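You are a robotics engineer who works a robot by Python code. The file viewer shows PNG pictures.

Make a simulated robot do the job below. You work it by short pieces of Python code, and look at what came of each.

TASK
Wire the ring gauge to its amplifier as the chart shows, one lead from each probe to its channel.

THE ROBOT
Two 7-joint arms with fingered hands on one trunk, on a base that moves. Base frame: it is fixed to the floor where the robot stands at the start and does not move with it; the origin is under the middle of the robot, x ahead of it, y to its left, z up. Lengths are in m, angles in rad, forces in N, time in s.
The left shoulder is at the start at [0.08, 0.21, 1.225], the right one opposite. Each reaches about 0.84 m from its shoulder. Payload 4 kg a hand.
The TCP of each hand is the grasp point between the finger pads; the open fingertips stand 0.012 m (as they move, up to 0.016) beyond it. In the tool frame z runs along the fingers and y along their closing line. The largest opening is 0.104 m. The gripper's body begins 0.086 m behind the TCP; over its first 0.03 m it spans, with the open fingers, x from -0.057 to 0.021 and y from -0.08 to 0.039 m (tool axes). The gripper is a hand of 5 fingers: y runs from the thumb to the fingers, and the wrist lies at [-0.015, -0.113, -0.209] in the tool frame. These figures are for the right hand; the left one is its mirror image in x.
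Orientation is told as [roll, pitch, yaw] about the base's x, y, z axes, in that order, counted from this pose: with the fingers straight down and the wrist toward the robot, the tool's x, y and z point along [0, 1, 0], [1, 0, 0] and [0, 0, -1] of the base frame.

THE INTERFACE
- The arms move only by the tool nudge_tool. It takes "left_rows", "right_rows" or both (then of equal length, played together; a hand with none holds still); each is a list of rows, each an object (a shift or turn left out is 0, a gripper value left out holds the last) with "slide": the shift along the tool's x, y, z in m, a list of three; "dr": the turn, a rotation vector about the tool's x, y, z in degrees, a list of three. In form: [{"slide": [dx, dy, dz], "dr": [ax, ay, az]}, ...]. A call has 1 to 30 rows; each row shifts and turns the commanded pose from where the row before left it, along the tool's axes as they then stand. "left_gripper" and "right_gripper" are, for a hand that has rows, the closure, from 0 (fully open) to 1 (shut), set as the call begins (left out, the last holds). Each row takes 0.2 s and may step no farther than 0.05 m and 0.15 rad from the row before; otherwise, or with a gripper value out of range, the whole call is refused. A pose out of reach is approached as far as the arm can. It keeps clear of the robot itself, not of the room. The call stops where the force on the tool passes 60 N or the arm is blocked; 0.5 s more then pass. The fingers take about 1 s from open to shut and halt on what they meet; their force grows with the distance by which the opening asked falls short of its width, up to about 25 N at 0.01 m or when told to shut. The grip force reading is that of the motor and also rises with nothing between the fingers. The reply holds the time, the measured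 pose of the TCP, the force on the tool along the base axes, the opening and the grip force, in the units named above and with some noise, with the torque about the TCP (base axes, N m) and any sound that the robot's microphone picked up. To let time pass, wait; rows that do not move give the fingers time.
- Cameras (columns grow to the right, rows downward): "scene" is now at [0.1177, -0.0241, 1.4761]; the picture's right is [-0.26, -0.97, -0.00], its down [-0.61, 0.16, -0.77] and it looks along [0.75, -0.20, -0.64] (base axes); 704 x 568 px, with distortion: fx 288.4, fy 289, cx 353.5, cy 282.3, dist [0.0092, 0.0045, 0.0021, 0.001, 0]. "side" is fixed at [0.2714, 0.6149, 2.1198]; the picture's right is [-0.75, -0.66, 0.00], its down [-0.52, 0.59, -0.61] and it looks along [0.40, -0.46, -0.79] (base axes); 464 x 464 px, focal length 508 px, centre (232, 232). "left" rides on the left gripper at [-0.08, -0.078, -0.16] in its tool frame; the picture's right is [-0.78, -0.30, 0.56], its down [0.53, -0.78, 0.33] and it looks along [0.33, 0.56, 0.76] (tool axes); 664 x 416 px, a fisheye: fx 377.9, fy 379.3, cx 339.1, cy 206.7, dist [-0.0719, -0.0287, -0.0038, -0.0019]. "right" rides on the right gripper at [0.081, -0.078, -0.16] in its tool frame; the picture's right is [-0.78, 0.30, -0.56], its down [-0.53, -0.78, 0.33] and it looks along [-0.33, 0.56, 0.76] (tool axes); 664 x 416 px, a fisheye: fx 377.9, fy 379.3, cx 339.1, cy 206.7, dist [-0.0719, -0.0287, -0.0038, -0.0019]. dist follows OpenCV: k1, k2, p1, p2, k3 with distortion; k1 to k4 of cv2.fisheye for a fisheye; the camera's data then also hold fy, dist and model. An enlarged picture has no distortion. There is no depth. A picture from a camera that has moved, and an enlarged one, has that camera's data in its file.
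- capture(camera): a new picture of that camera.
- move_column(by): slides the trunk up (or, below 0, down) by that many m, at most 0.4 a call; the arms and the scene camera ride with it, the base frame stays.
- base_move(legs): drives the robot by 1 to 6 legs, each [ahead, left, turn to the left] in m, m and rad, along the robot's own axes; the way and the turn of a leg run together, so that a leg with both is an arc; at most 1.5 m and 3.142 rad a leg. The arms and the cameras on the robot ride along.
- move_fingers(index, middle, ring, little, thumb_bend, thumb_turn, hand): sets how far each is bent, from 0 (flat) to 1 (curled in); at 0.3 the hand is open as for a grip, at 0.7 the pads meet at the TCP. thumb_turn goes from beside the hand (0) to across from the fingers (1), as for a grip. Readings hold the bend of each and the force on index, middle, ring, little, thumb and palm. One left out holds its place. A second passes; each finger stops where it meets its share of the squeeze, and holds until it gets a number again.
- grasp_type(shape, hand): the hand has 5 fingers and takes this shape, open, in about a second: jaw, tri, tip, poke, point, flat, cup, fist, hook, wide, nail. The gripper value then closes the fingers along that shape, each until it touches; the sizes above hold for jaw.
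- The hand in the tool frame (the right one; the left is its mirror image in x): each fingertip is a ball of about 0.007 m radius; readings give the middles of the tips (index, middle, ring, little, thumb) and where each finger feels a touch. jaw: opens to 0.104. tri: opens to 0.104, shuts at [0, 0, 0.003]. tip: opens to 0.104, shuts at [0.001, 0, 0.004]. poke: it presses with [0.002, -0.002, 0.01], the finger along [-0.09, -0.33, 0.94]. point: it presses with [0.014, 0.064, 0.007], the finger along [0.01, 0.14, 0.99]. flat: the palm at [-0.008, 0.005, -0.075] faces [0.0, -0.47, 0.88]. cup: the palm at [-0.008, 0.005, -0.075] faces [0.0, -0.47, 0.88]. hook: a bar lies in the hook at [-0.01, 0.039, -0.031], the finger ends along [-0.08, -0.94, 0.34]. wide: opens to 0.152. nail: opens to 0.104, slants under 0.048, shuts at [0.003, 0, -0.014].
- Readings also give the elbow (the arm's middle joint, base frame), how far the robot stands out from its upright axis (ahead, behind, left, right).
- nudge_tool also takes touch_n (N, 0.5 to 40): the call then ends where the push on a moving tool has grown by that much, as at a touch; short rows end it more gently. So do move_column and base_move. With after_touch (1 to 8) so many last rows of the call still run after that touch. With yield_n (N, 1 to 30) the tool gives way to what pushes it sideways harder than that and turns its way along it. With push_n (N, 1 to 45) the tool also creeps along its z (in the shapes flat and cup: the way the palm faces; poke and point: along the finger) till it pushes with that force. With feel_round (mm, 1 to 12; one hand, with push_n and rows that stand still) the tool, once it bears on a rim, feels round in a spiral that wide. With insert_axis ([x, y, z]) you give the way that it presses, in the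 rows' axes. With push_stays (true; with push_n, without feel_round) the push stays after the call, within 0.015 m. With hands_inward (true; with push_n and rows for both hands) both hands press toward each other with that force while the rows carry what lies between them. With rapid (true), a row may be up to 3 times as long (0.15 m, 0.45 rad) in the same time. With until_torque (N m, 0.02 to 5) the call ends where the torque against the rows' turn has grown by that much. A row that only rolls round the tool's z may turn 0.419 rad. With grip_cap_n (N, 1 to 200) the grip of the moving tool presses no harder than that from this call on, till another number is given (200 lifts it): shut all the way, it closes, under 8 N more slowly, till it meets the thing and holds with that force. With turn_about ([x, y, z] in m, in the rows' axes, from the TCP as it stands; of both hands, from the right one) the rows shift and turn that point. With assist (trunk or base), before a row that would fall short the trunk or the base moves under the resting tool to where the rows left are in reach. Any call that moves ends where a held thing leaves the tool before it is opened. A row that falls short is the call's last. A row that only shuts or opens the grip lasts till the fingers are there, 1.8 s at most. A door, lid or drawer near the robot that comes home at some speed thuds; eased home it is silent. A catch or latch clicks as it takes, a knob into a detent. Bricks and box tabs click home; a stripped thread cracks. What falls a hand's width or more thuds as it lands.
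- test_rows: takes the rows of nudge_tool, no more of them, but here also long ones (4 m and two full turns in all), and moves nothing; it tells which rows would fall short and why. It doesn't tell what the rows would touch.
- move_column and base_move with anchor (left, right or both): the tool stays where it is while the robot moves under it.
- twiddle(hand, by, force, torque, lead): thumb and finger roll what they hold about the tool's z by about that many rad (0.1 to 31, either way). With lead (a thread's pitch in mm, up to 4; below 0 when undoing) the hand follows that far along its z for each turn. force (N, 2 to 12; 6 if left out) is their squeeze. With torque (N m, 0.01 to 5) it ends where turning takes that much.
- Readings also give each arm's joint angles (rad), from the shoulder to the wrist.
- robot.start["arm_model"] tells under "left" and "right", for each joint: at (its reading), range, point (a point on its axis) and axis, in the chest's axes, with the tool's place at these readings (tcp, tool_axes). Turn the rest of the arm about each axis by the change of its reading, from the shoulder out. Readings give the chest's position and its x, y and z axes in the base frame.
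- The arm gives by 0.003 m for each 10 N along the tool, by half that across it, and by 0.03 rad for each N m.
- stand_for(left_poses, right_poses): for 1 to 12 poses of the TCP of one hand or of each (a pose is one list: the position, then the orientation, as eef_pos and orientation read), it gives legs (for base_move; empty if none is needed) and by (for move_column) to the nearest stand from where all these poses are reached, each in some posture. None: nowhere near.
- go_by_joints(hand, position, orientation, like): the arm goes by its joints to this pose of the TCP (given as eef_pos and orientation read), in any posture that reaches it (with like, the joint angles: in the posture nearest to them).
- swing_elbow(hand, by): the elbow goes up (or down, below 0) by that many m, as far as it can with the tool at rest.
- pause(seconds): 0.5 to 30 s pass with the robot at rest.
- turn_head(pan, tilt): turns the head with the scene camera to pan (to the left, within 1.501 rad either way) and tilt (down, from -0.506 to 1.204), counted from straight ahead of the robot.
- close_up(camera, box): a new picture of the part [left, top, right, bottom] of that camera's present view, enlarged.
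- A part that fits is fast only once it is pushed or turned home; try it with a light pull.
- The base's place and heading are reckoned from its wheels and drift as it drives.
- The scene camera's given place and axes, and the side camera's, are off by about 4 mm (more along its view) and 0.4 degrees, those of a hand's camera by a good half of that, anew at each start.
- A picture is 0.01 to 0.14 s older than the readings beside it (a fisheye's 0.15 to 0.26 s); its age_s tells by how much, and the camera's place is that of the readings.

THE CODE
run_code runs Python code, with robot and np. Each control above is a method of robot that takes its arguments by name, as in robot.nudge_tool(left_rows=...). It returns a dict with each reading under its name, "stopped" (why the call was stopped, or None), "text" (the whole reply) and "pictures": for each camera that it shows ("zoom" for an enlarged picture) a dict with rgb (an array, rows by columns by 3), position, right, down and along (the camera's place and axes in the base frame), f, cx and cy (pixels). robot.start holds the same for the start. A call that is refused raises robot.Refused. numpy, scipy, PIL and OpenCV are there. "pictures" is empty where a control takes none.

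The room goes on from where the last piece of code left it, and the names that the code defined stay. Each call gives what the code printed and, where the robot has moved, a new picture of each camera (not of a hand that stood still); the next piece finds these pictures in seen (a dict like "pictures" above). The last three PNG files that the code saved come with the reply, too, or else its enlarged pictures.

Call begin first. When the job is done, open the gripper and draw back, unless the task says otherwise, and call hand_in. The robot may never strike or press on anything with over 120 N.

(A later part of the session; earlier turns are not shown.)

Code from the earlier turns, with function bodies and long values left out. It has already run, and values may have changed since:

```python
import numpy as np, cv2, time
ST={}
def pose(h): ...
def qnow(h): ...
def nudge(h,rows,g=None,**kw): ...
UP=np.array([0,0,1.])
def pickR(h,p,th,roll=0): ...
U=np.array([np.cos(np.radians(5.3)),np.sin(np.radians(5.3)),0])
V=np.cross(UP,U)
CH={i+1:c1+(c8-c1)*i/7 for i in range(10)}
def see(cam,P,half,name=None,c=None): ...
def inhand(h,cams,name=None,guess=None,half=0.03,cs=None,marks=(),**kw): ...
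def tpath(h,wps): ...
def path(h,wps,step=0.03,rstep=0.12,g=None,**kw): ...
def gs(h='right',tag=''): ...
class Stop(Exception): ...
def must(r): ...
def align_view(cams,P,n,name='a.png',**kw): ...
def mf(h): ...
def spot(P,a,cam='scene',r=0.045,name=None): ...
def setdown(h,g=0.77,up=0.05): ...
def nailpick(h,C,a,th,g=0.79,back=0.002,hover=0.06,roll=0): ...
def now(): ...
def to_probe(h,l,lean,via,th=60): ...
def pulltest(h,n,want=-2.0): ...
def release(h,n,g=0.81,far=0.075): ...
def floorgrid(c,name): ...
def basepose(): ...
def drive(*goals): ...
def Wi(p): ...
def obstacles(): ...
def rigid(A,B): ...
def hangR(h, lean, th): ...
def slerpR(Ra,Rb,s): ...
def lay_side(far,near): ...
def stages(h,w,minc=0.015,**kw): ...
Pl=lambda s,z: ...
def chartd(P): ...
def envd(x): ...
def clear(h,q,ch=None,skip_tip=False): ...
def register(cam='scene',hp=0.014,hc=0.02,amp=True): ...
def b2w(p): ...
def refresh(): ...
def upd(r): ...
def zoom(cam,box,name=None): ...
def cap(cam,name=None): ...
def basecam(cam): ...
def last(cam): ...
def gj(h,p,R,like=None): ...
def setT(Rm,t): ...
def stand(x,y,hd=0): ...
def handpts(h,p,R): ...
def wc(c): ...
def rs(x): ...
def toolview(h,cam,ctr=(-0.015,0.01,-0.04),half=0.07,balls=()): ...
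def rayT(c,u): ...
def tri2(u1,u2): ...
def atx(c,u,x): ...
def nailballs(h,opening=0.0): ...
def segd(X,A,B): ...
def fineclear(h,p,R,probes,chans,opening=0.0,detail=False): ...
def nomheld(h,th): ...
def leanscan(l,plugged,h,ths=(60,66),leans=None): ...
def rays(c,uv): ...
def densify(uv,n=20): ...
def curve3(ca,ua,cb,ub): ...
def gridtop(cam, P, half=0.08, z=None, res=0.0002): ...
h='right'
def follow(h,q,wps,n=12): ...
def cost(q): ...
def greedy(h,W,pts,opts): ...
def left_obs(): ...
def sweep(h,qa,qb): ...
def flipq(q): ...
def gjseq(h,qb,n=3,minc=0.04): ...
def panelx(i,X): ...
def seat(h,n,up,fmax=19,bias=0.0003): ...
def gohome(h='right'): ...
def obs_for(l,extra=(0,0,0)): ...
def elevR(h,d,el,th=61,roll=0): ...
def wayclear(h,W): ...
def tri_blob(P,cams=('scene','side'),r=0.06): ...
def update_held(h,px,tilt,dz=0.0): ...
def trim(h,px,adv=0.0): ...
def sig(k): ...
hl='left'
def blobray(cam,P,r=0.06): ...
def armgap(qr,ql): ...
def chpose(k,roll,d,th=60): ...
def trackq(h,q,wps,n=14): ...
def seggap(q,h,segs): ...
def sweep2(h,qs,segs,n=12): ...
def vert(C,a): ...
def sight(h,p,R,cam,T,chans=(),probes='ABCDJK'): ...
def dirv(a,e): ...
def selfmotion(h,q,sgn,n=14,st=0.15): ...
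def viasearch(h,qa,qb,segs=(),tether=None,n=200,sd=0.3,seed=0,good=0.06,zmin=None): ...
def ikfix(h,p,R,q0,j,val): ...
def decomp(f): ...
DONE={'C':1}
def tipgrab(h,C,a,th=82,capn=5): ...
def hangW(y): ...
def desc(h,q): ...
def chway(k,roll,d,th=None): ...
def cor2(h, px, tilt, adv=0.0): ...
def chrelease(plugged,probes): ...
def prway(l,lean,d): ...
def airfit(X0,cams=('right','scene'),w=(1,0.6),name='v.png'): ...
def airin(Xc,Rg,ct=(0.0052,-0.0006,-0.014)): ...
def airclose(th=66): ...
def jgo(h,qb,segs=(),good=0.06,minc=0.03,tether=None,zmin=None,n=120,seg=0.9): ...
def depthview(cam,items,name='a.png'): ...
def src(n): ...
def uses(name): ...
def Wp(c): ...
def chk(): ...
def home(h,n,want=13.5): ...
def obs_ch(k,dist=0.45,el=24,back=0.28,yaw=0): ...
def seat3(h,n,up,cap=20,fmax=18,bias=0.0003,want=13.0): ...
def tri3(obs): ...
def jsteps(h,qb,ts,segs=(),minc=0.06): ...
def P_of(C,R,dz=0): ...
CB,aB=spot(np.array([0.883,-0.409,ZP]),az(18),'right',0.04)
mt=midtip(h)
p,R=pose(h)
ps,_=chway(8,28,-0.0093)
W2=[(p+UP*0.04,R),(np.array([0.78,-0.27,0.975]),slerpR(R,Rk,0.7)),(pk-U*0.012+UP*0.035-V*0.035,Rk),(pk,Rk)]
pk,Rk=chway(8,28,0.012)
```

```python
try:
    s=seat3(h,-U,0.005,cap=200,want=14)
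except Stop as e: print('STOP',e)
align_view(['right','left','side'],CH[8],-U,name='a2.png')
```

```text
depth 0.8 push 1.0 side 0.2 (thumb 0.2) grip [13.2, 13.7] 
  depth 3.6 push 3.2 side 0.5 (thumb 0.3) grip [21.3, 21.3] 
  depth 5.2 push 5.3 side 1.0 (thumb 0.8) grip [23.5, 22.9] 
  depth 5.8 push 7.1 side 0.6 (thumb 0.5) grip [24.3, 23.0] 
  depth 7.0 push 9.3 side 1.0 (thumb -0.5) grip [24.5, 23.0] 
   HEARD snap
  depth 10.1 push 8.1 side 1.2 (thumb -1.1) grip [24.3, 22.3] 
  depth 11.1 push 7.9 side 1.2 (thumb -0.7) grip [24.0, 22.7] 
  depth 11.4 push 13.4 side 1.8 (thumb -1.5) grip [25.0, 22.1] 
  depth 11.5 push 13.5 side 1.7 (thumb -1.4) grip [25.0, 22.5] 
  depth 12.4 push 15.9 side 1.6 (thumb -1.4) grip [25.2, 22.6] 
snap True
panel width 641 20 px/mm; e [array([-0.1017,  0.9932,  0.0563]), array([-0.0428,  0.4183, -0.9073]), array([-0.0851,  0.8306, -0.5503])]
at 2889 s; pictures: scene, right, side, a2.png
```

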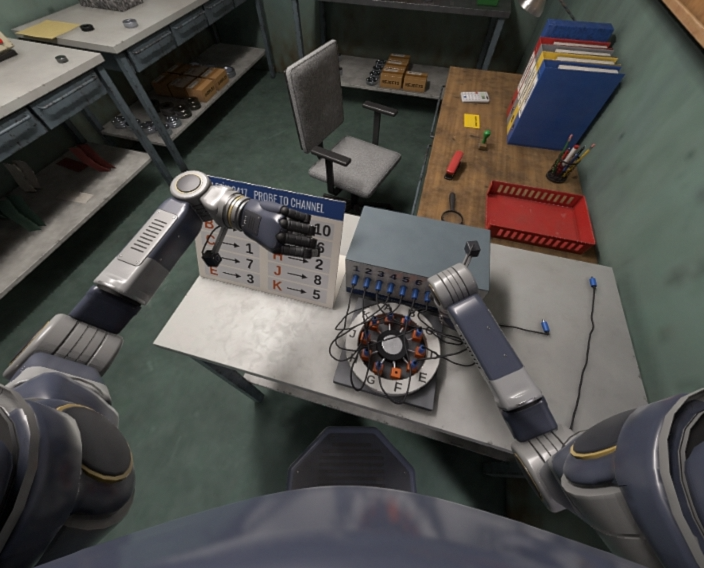

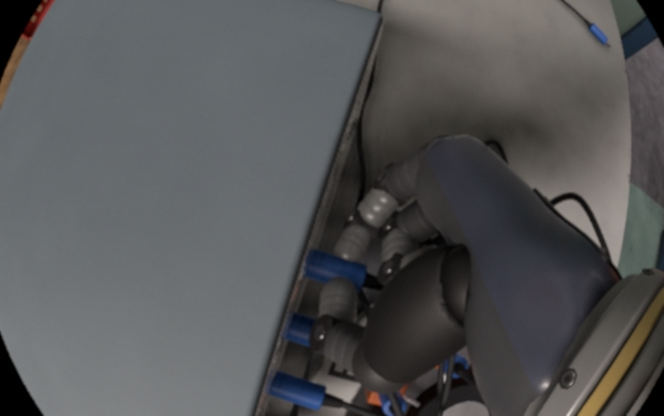

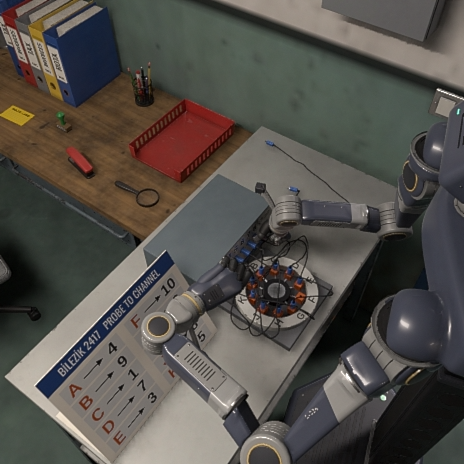

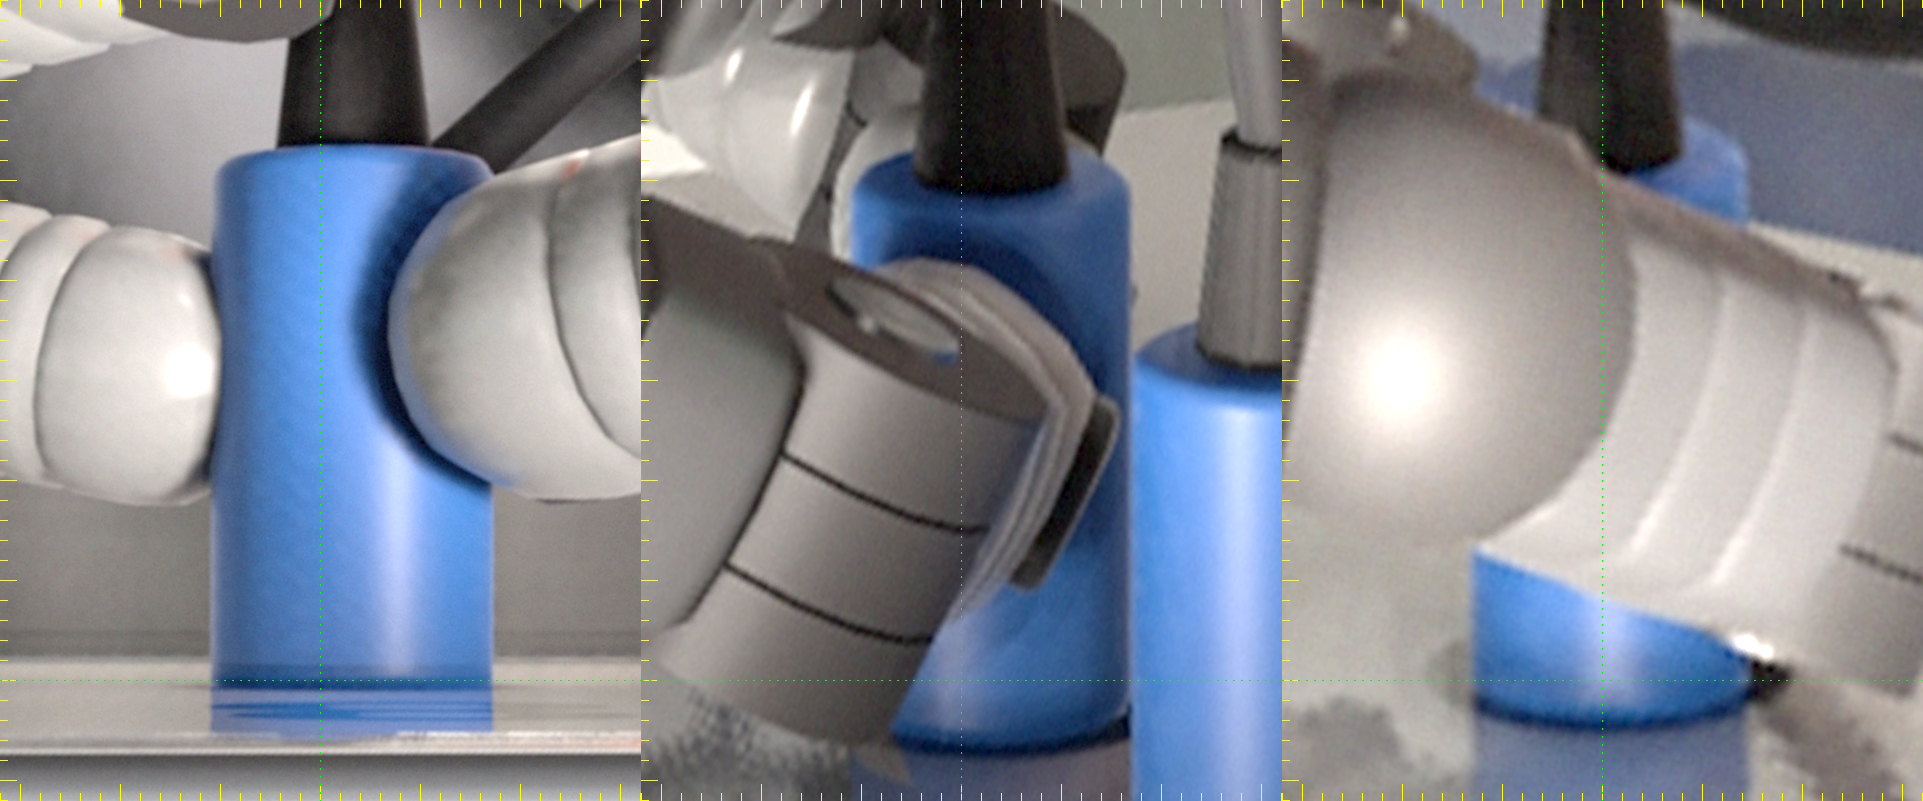

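```python
try:
    chrelease([1,2,3,4,5,6,7],'ABCDEGHJK')
    DONE['J']=8
except Stop as e: print('STOP',e)
p,R=pose(h)
Rg=pickR(h,aB,63); pg=CB-aB*0.003-Rg@mt
W=[(p+UP*0.02-V*0.03,slerpR(R,Rg,0.2)),(np.array([0.79,-0.28,1.05]),slerpR(R,Rg,0.7)),(pg+UP*0.08,Rg)]
print(tpath(h,W+[(pg,Rg)])); r=trackq(h,qnow(h),W+[(pg,Rg)])
if r[0] is not None:
    for q in r[0]: print(np.round(q,2),clear(h,q,skip_tip=True))
```

```text
pull -3.6 N after 3.1 mm
every row is in reach [(0.0158, 'amp', 0), (0.0269, 'amp', 0), (0.0575, 'amp', 0)]
right at [ 0.7652 -0.1438  1.0408] err mm 1.6 F [ 1.05 -0.5  -0.8 ] gap 0.0203 q [ 1.16  0.58 -1.52  2.12  0.24 -2.    2.62] stop: None
every row is in reach
[ 1.2   0.87 -1.63  2.16  0.45 -1.97  2.75] (0.113, 'amp', 0)
[ 1.58  1.   -1.86  2.17  0.29 -1.73  2.42] (0.124, 'amp', 1)
[ 1.65  0.95 -1.95  1.53  0.09 -1.06  2.24] (0.085, 'table', 2)
[ 1.66  0.66 -1.83  1.27 -0.15 -0.88  2.15] (0.003, 'table', 2)
at 2902 s; pictures: scene, right, side
```

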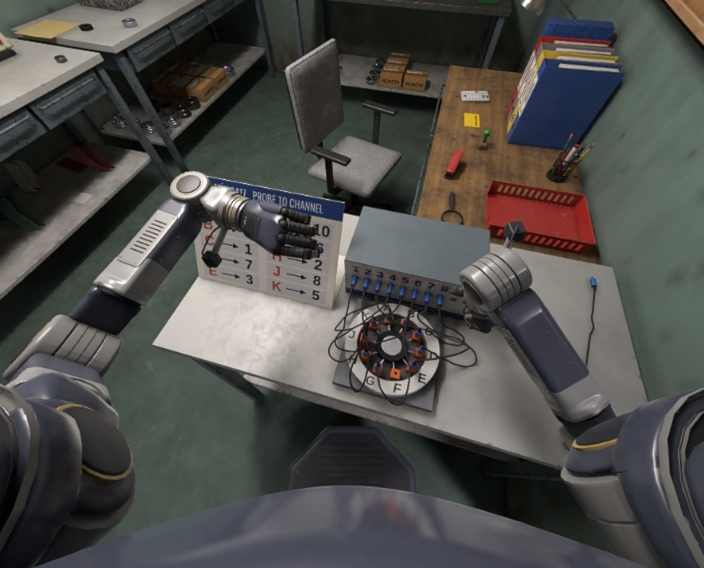

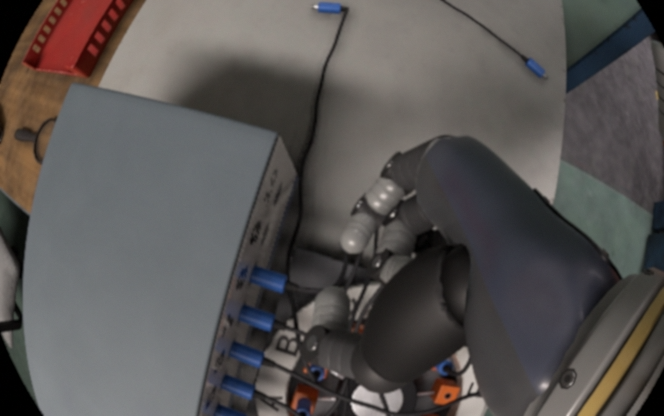

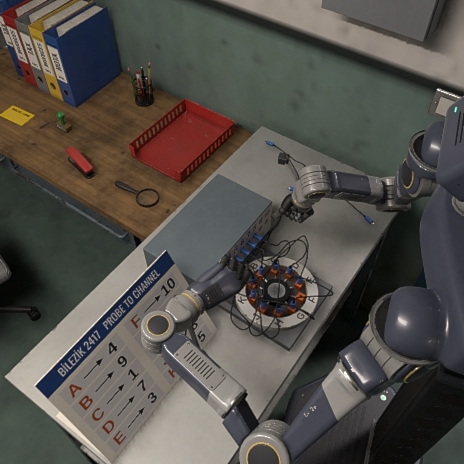

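```python
try:
    must(path(h,W[:2],step=0.01,rstep=0.08,touch_n=2.5))
    for c in ['right','left','side']: basecam(c)
    align_view(['left','side'],CH[8],-U,name='a2.png')
    c=see('scene',np.array([0.76,-0.17,0.92]),0.16,name='a.png')
    must(path(h,W[2:],step=0.015,rstep=0.08,touch_n=2.5))
    basecam('right')
    CB,aB=spot(CB,aB,'right',0.04,name='b.png')
except Stop as e: print('STOP',e)
```

```text
right at [ 0.7911 -0.2785  1.0493] err mm 2.0 F [ 0.37  0.34 -0.2 ] gap 0.0203 q [ 1.58  0.99 -1.85  2.18  0.29 -1.74  2.42] stop: None
panel width 641 20 px/mm; e [array([-0.0428,  0.418 , -0.9074]), array([-0.0851,  0.8306, -0.5503])]
right at [ 0.8876 -0.4075  0.9237] err mm 2.3 F [-0.29 -0.13  0.7 ] gap 0.0203 q [ 1.63  1.01 -2.    1.54  0.12 -1.05  2.3 ] stop: None
Traceback (most recent call last):
  File "code448", line 8, in <module>
    CB,aB=spot(CB,aB,'right',0.04,name='b.png')
          ~~~~^^^^^^^^^^^^^^^^^^^^^^^^^^^^^^^^^
IndexError: list index out of range
at 2917 s; pictures: scene, right, side, a2.png, a.png
```

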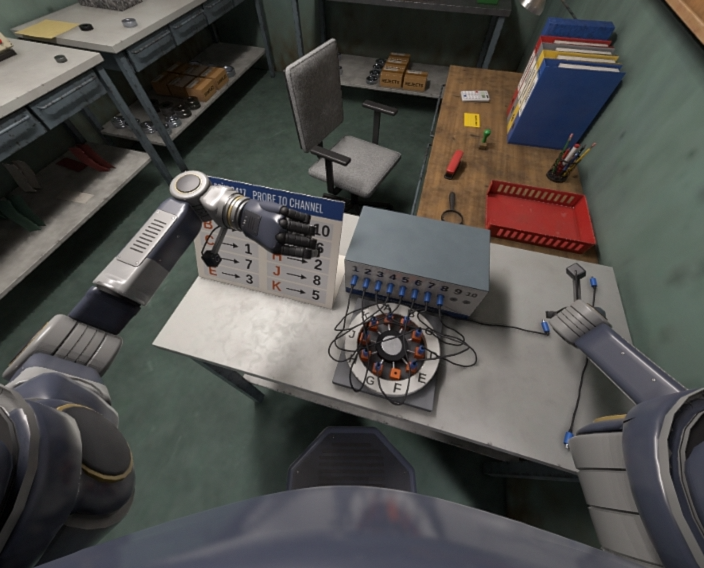

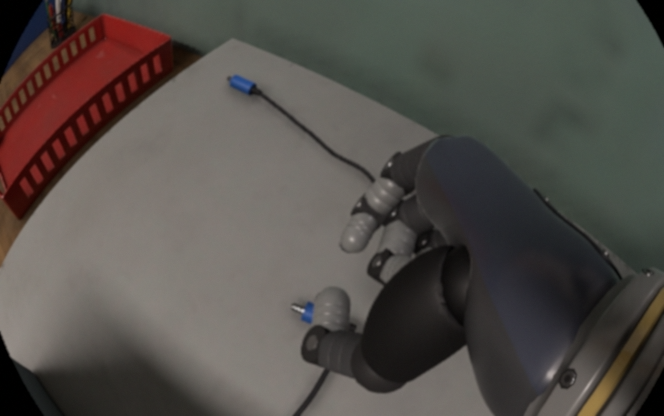

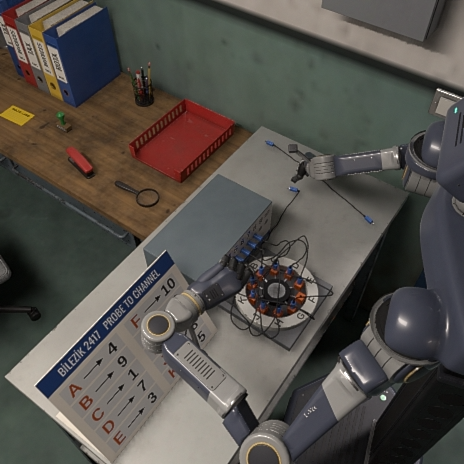

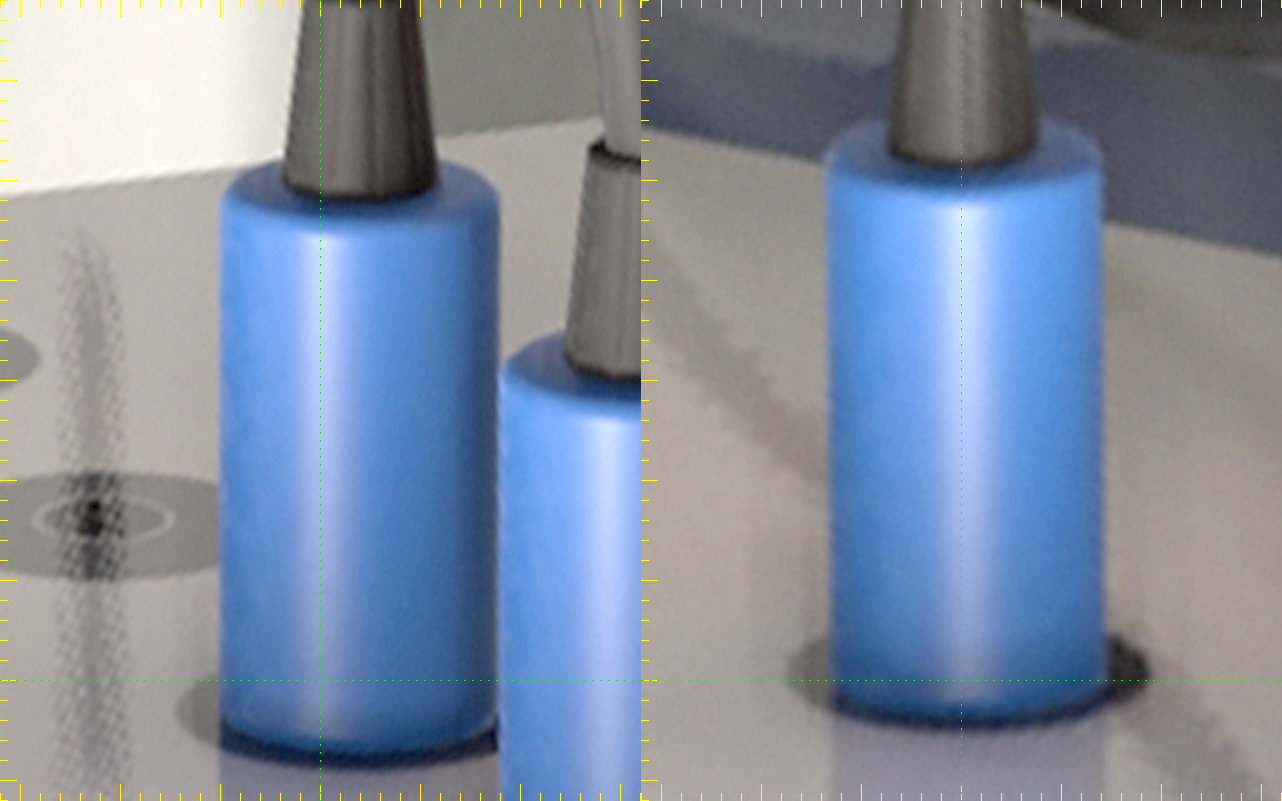

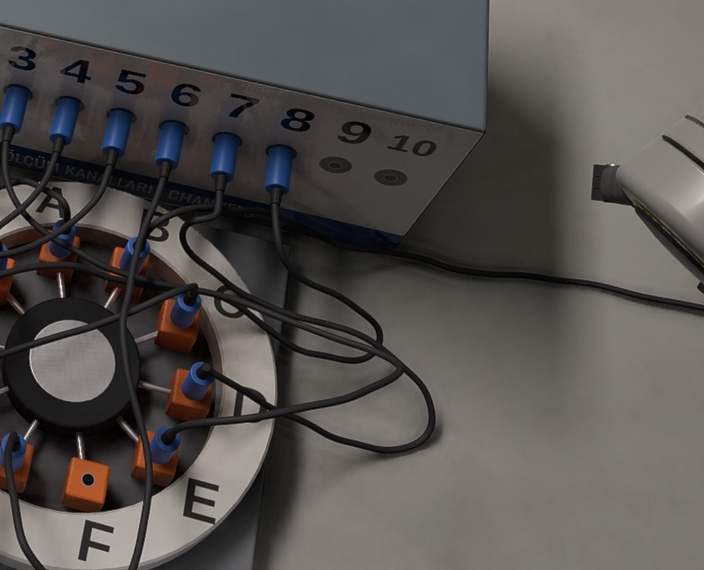

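```python
try:
    nailpick(h,CB,aB,63,back=0.003,hover=0.05)
    nudge(h,[{}]*3,g=1.0,grip_cap_n=25); gs(h)
    basecam('right'); inhand(h,['right'],name='a.png')
except Stop as e: print('STOP',e)
print(mf(h))
```

```text
right at [ 0.884  -0.4045  0.8579] err mm 2.1 F [-0.29 -0.13  0.2 ] gap 0.0217 q [ 1.59  0.88 -2.04  1.34 -0.03 -0.94  2.39] stop: None
refine [ 0.8819 -0.4084  0.8574] az 18 [(197, 0.9)] shift mm 3.7
landed tips z 0.8588 0.8598 [0.0, 0.0, 0.0, 0.0, 0.3, 0.0] touch
shut gap 0.0093 f [8.1, 0.1, 0.0, 0.0, 6.6, 0.0] tips [ 0.0027  0.0111 -0.0138] [ 0.0026 -0.0143 -0.0155] touch [[0.0023, 0.0081, -0.0132], None, None, None, [0.0028, -0.0086, -0.0129]] 
lift gap 0.0084 f [7.2, 0.1, 0.0, 0.0, 7.3, 0.1] tips [ 0.0033  0.0095 -0.0136] [ 0.0026 -0.0143 -0.0155] touch [[0.0019, 0.0067, -0.0143], None, None, None, [0.002, -0.0085, -0.014]] 
 gap 0.0075 f [9.4, 0.0, 0.0, 0.0, 9.4, 0.0] tips [ 0.0044  0.0098 -0.014 ] [ 0.0026 -0.0143 -0.0155] touch [[0.0038, 0.0046, -0.0145], None, None, None, [0.005, -0.0086, -0.0136]] 
in hand [ 0.0039 -0.0024 -0.0112] [ 0.8956 -0.1161  0.4294] theta 64.4 [(98, 0.97)] offs mm [array([0., 0., 0.])]
[-0.06  0.01 -0.2 ]
at 2926 s; pictures: scene, right, side, a.png
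```

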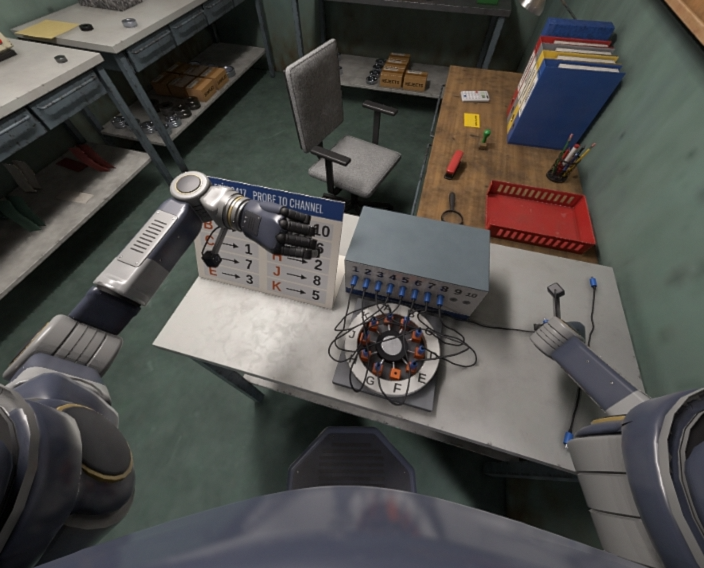

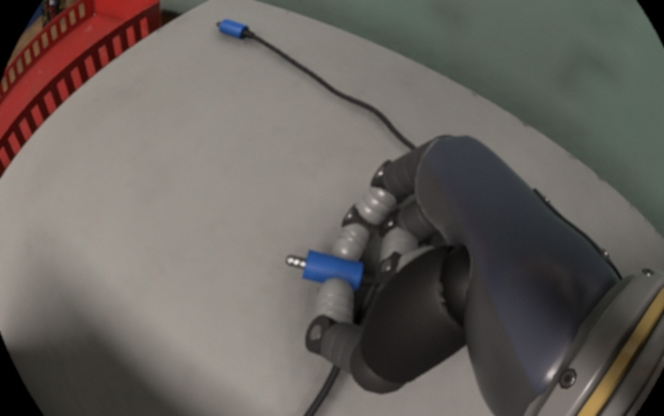

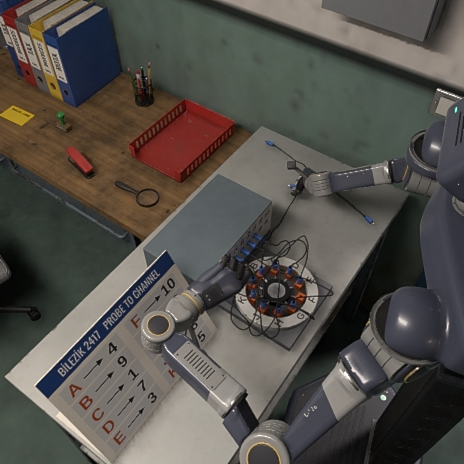

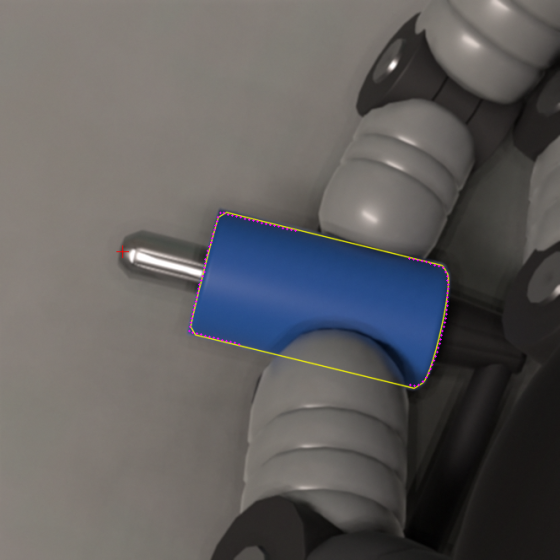

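```python
p,R=pose(h)
pk,Rk=chway(9,28,0.013)
ps,_=chway(9,28,-0.0093)
print(fineclear(h,ps,Rk,'ABCDEGHJK',range(1,9),0.0,detail=True))
W2=[(p+UP*0.03+np.array([-0.01,0.01,0]),R),(np.array([0.79,-0.35,0.94]),slerpR(R,Rk,0.5)),(np.array([0.765,-0.27,0.975]),slerpR(R,Rk,0.85)),(pk-U*0.012+UP*0.03-V*0.035,Rk),(pk,Rk)]
print(tpath(h,W2)); print([fineclear(h,*w,'ABCDEGHJK',range(1,9),0.0) for w in W2])
r=trackq(h,qnow(h),W2)
if r[0] is not None: print([clear(h,q,skip_tip=True) for q in r[0]])
try:
    must(path(h,W2[:4],step=0.01,rstep=0.08,touch_n=3)); gs(h)
    print(ST['right_elbow'],clear(h,qnow(h),skip_tip=True))
except Stop as e: print('STOP',e)
```

```text
[(0.0078, 'amp', 4), (0.0079, 8, 4), (0.0321, 7, 4), (0.0613, 'ring', 3)]
every row is in reach
[(0.0439, 'table', 0), (0.0901, 'table', 0), (0.0714, 'amp', 4), (0.0421, 'amp', 4), (0.012, 8, 4)]
[(0.05, 'table', 2), (0.099, 'table', 2), (0.091, 'amp', 1), (0.061, 'amp', 1), (0.04, 'amp', 1)]
right at [ 0.7758 -0.1809  0.9623] err mm 2.4 F [ 0.75 -0.43  0.  ] gap 0.0074 q [ 1.43  0.69 -1.87  1.96  0.29 -1.68  2.75] stop: None
 gap 0.0074 f [11.3, 0.1, 0.0, 0.0, 11.0, 0.0] tips [ 0.0041  0.0101 -0.0126] [ 0.0032 -0.0129 -0.0153] touch [[0.0043, 0.0063, -0.0136], None, None, None, [0.0052, -0.0077, -0.0138]] 
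[ 0.526 -0.419  1.13 ] (0.064, 'amp', 1)
at 2940 s; pictures: scene, right, side
```

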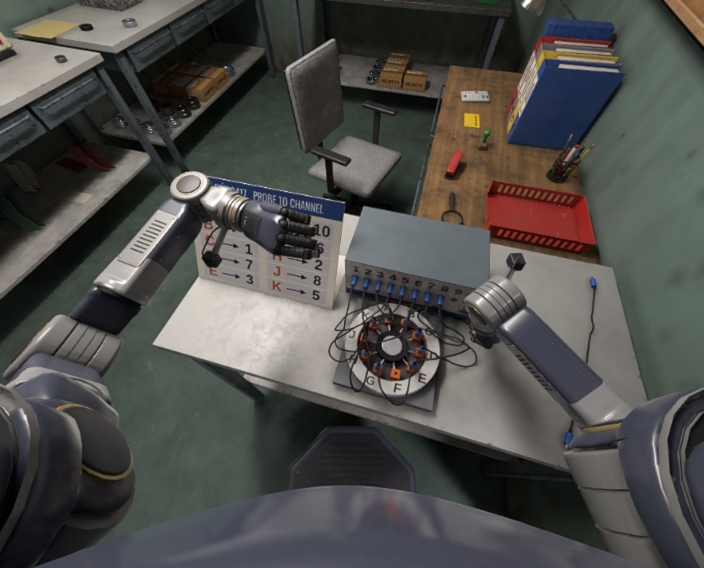

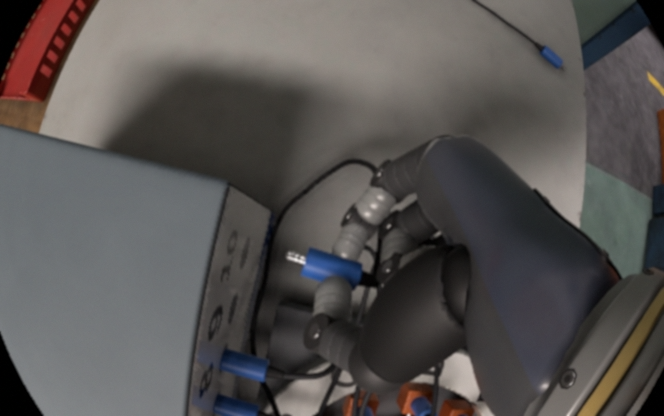

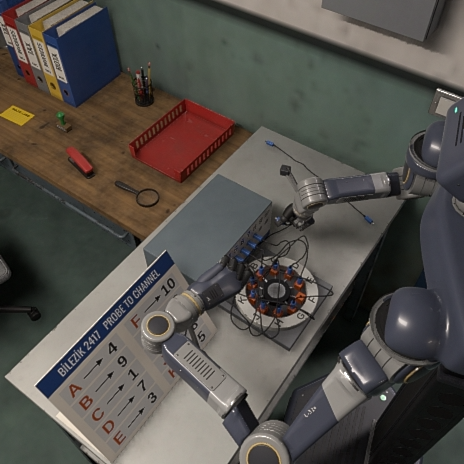

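```python
basecam('right'); inhand(h,['right'])
pk,Rk=chway(9,28,0.012)
try:
    must(path(h,[(pk-U*0.004+UP*0.008-V*0.01,Rk),(pk,Rk)],step=0.006,rstep=0.06,touch_n=3)); gs(h)
    po,Ro=obs_ch(9,0.54,25,0.33,0)
    print(tpath(hl,[(po,Ro)]),po,pose(hl)[0])
    must(path(hl,[(po,Ro)],step=0.01))
except Stop as e: print('STOP',e)
robot.pause(seconds=0.6)
for c in ['right','left','side']: basecam(c)
align_view(['right','left','side'],CH[9],-U)
```

```text
in hand [ 0.007  -0.0012 -0.0116] [ 0.9296 -0.0785  0.3602] theta 68.8 [(94, 0.94)] offs mm [array([0., 0., 0.])]
right at [ 0.7852 -0.1466  0.9307] err mm 3.0 F [-0.7  -0.07  0.  ] gap 0.0068 q [ 1.26  0.65 -1.78  1.81  0.32 -1.64  2.69] stop: None
 gap 0.0068 f [11.4, 0.1, 0.0, 0.1, 11.1, 0.0] tips [ 0.0029  0.01   -0.0122] [ 0.0031 -0.0137 -0.0145] touch [[0.0033, 0.0054, -0.0138], None, None, None, [0.003, -0.0093, -0.013]] 
every row is in reach [0.6785 0.1206 1.187 ] [0.6842 0.1353 1.1799]
left at [0.6777 0.1206 1.187 ] err mm 0.7 F [ 0.42 -0.16 -0.1 ] gap 0.0066 q [ 0.81  0.95 -1.24  1.39  2.4  -1.56 -2.24] stop: None
panel width 641 20 px/mm; e [array([-0.1016,  0.9915,  0.0809]), array([-0.0427,  0.4172, -0.9078]), array([-0.084 ,  0.8202, -0.5658])]
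at 2944 s; pictures: scene, right, left, side, a.png
```

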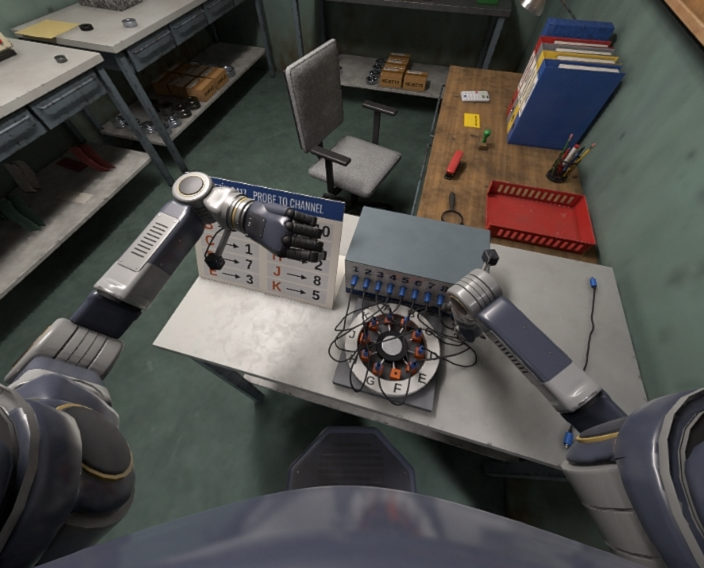

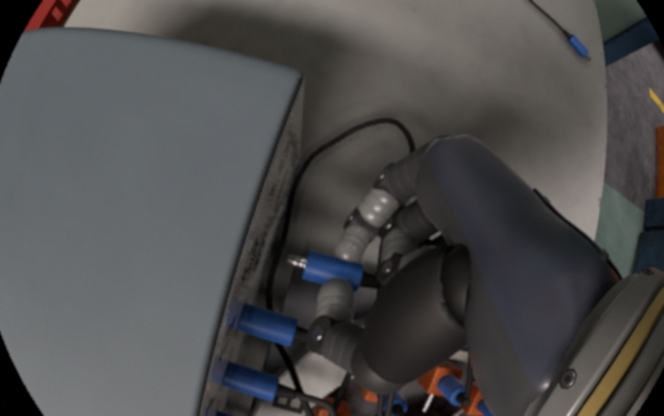

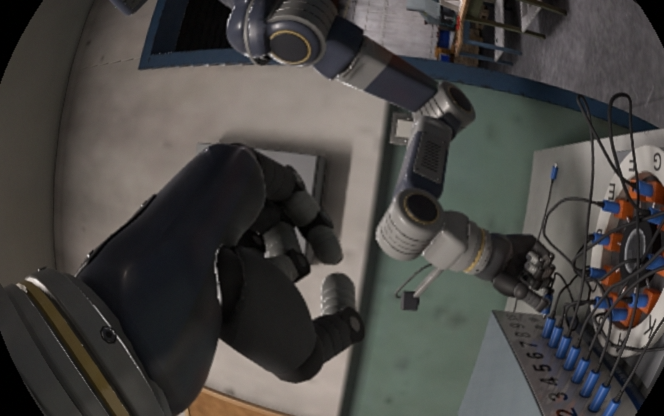

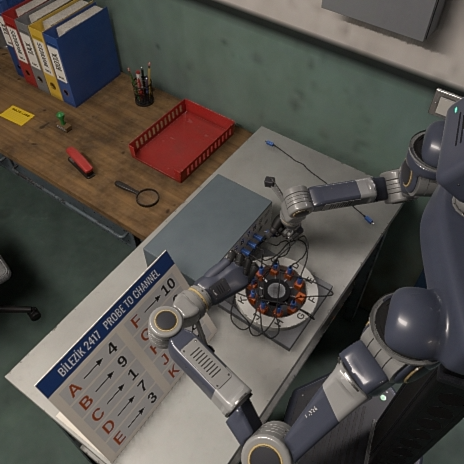

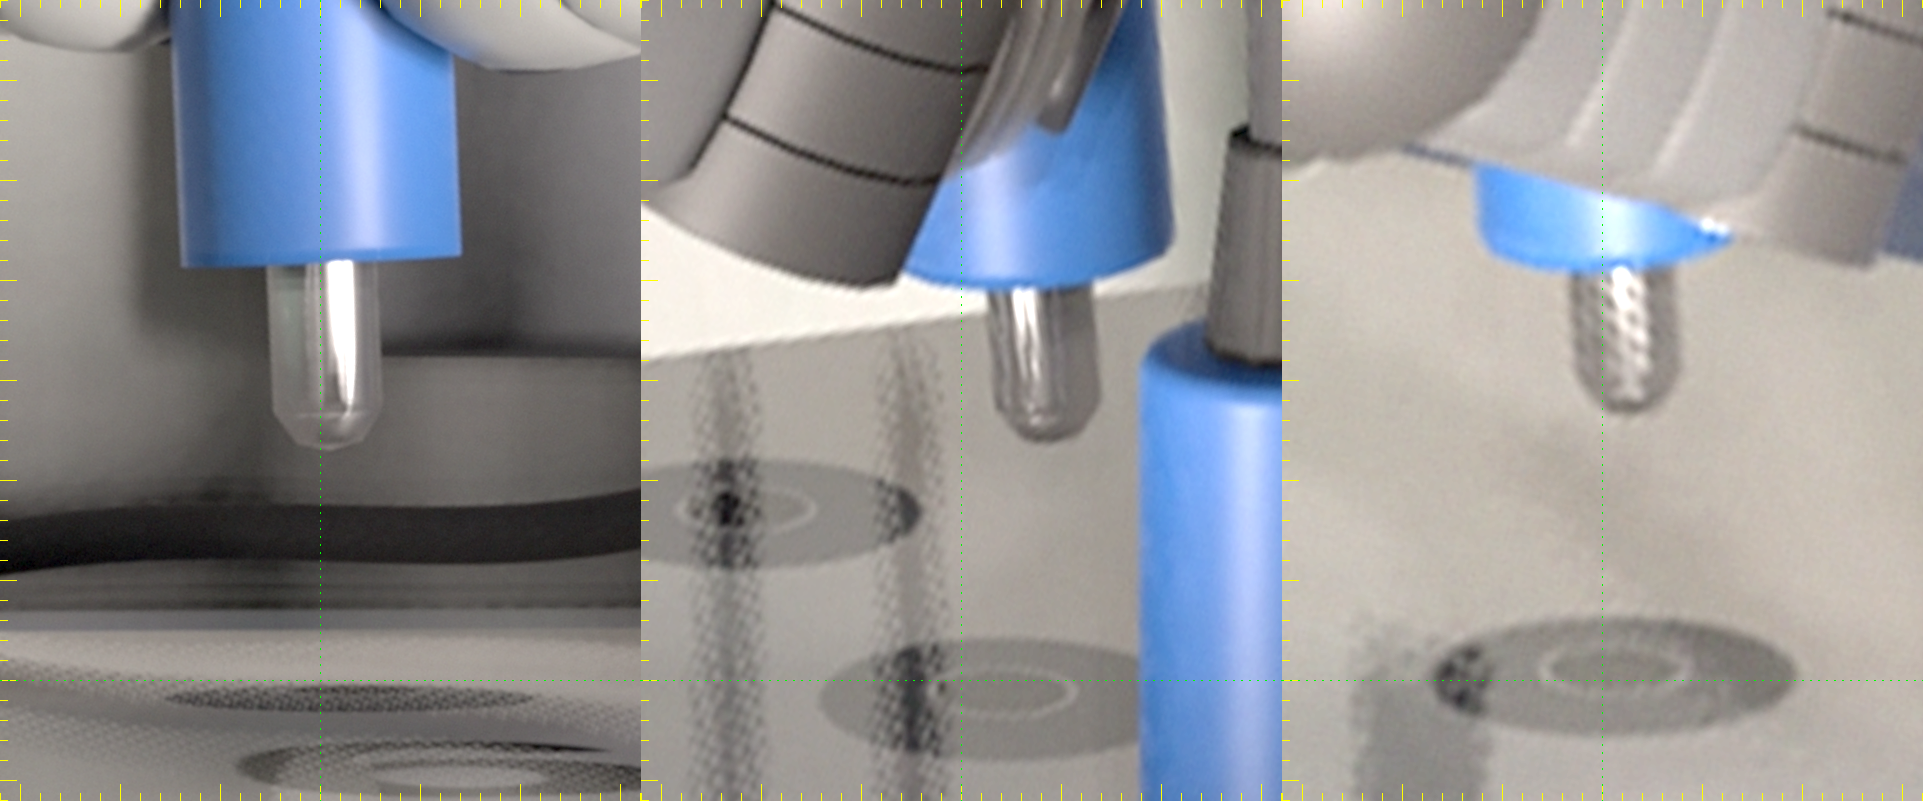

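```python
cor2(h,[-20,46,14],[2.2,4.0,4.0],0.007)
robot.pause(seconds=0.6)
for c in ['right','left','side']: basecam(c)
align_view(['right','left','side'],CH[9],-U)
```

```text
shift mm [7.75 2.74 1.41] turn [ 0.3 -3.3 -2.5]
panel width 641 20 px/mm; e [array([-0.1017,  0.9926,  0.0671]), array([-0.0427,  0.4171, -0.9079]), array([-0.084 ,  0.8202, -0.5658])]
at 2946 s; pictures: scene, right, side, a.png
```

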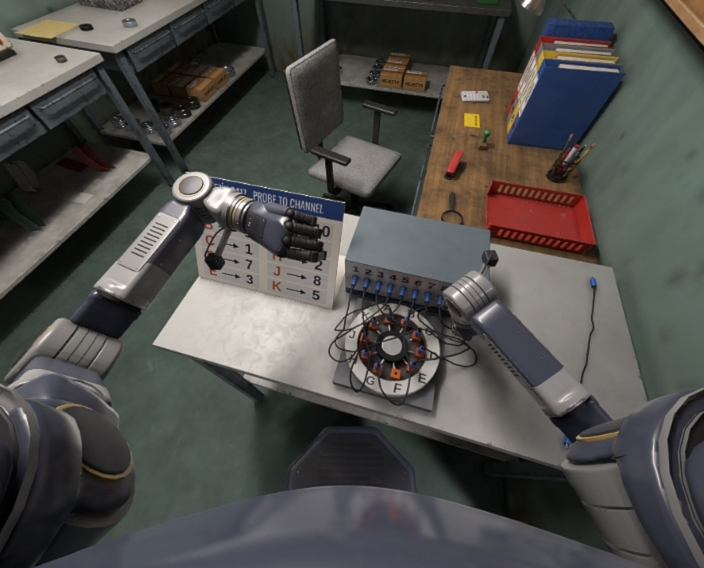

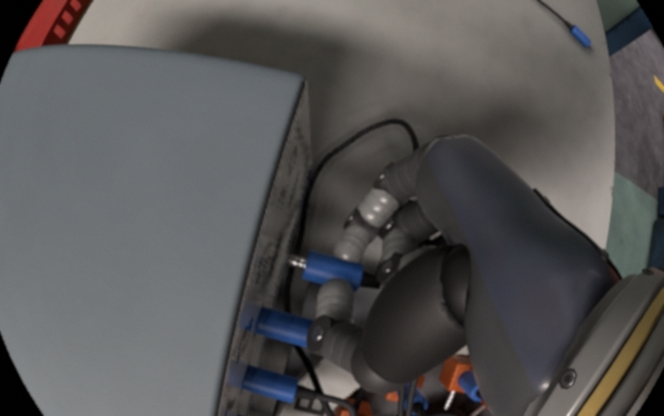

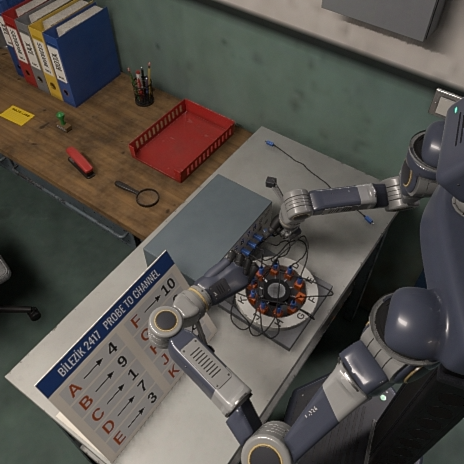

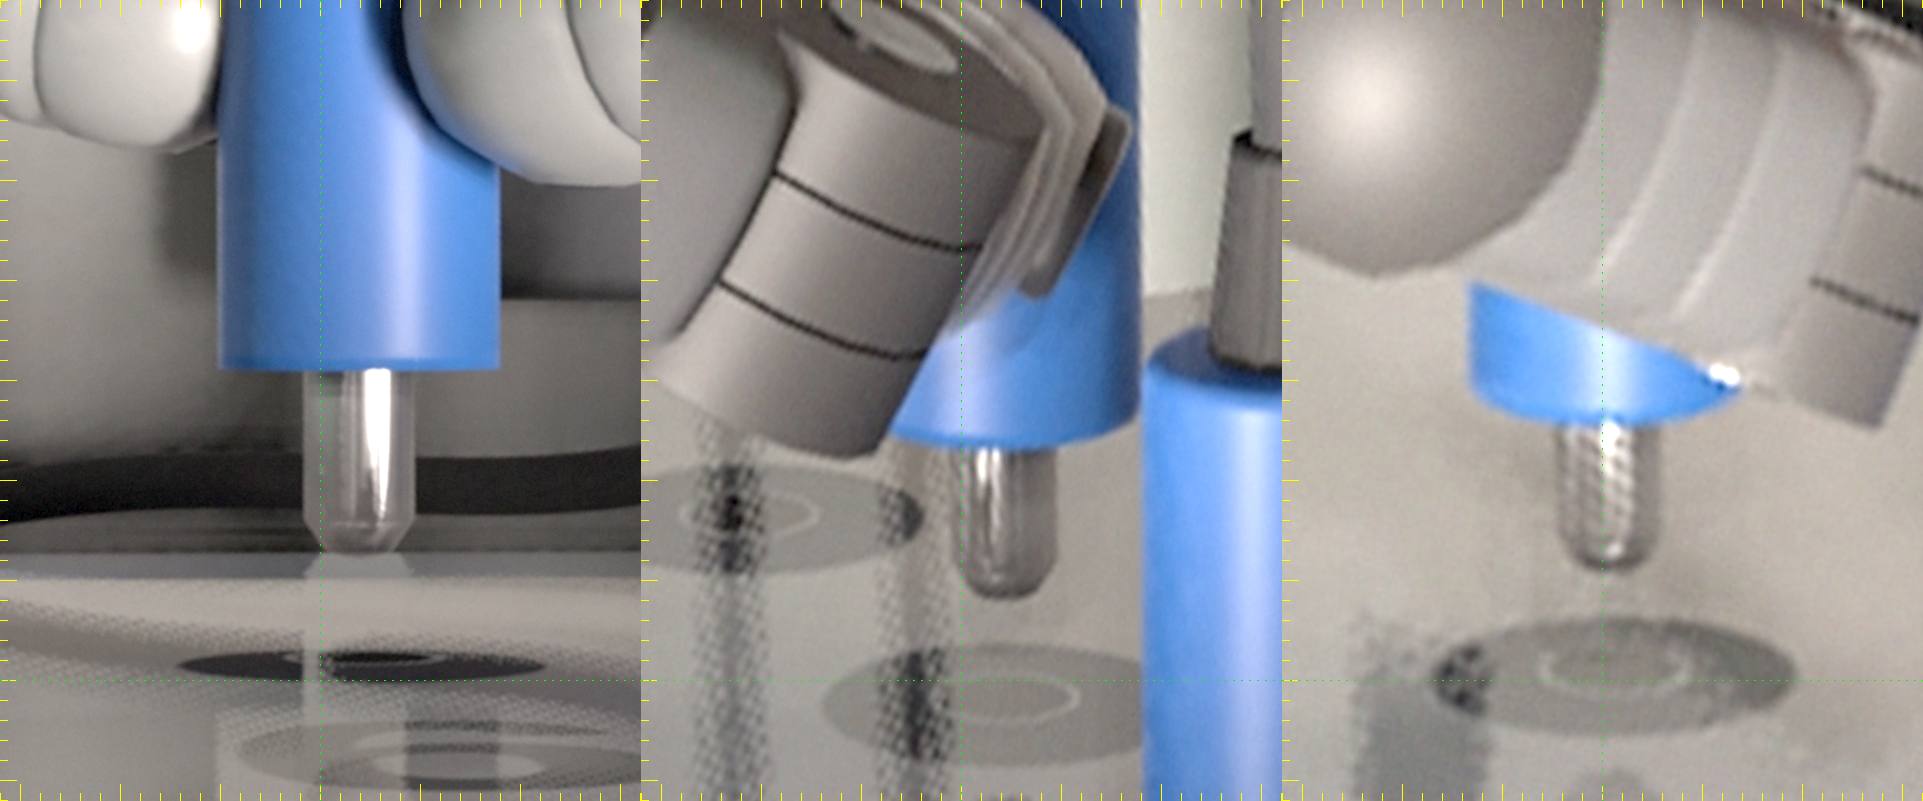

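```python
try:
    s=seat3(h,-U,0.005,cap=200,want=14)
except Stop as e: print('STOP',e)
align_view(['right','left','side'],CH[9],-U,name='a2.png')
```

```text
depth 2.1 push 2.3 side 0.7 (thumb -0.7) grip [20.9, 20.4] 
  depth 3.5 push 3.8 side 0.9 (thumb -0.4) grip [23.2, 22.2] 
  depth 4.9 push 6.0 side 0.7 (thumb -0.5) grip [24.0, 22.6] 
  depth 5.6 push 7.9 side 1.7 (thumb -1.6) grip [24.4, 22.5] 
  depth 7.0 push 9.7 side 1.2 (thumb -1.2) grip [25.1, 22.5] 
   HEARD snap
  depth 9.6 push 8.0 side 1.7 (thumb -1.7) grip [25.5, 22.8] 
  depth 11.1 push 8.2 side 1.9 (thumb -1.5) grip [25.3, 23.0] 
  depth 11.3 push 10.5 side 2.6 (thumb -2.3) grip [25.4, 22.4] 
  depth 11.6 push 12.9 side 2.5 (thumb -1.9) grip [25.3, 22.4] 
  depth 10.7 push 15.1 side 1.9 (thumb -1.6) grip [26.0, 22.6] 
snap True
panel width 641 20 px/mm; e [array([-0.1017,  0.9926,  0.0666]), array([-0.0426,  0.4161, -0.9083]), array([-0.084 ,  0.8202, -0.5658])]
at 2957 s; pictures: scene, right, side, a2.png
```

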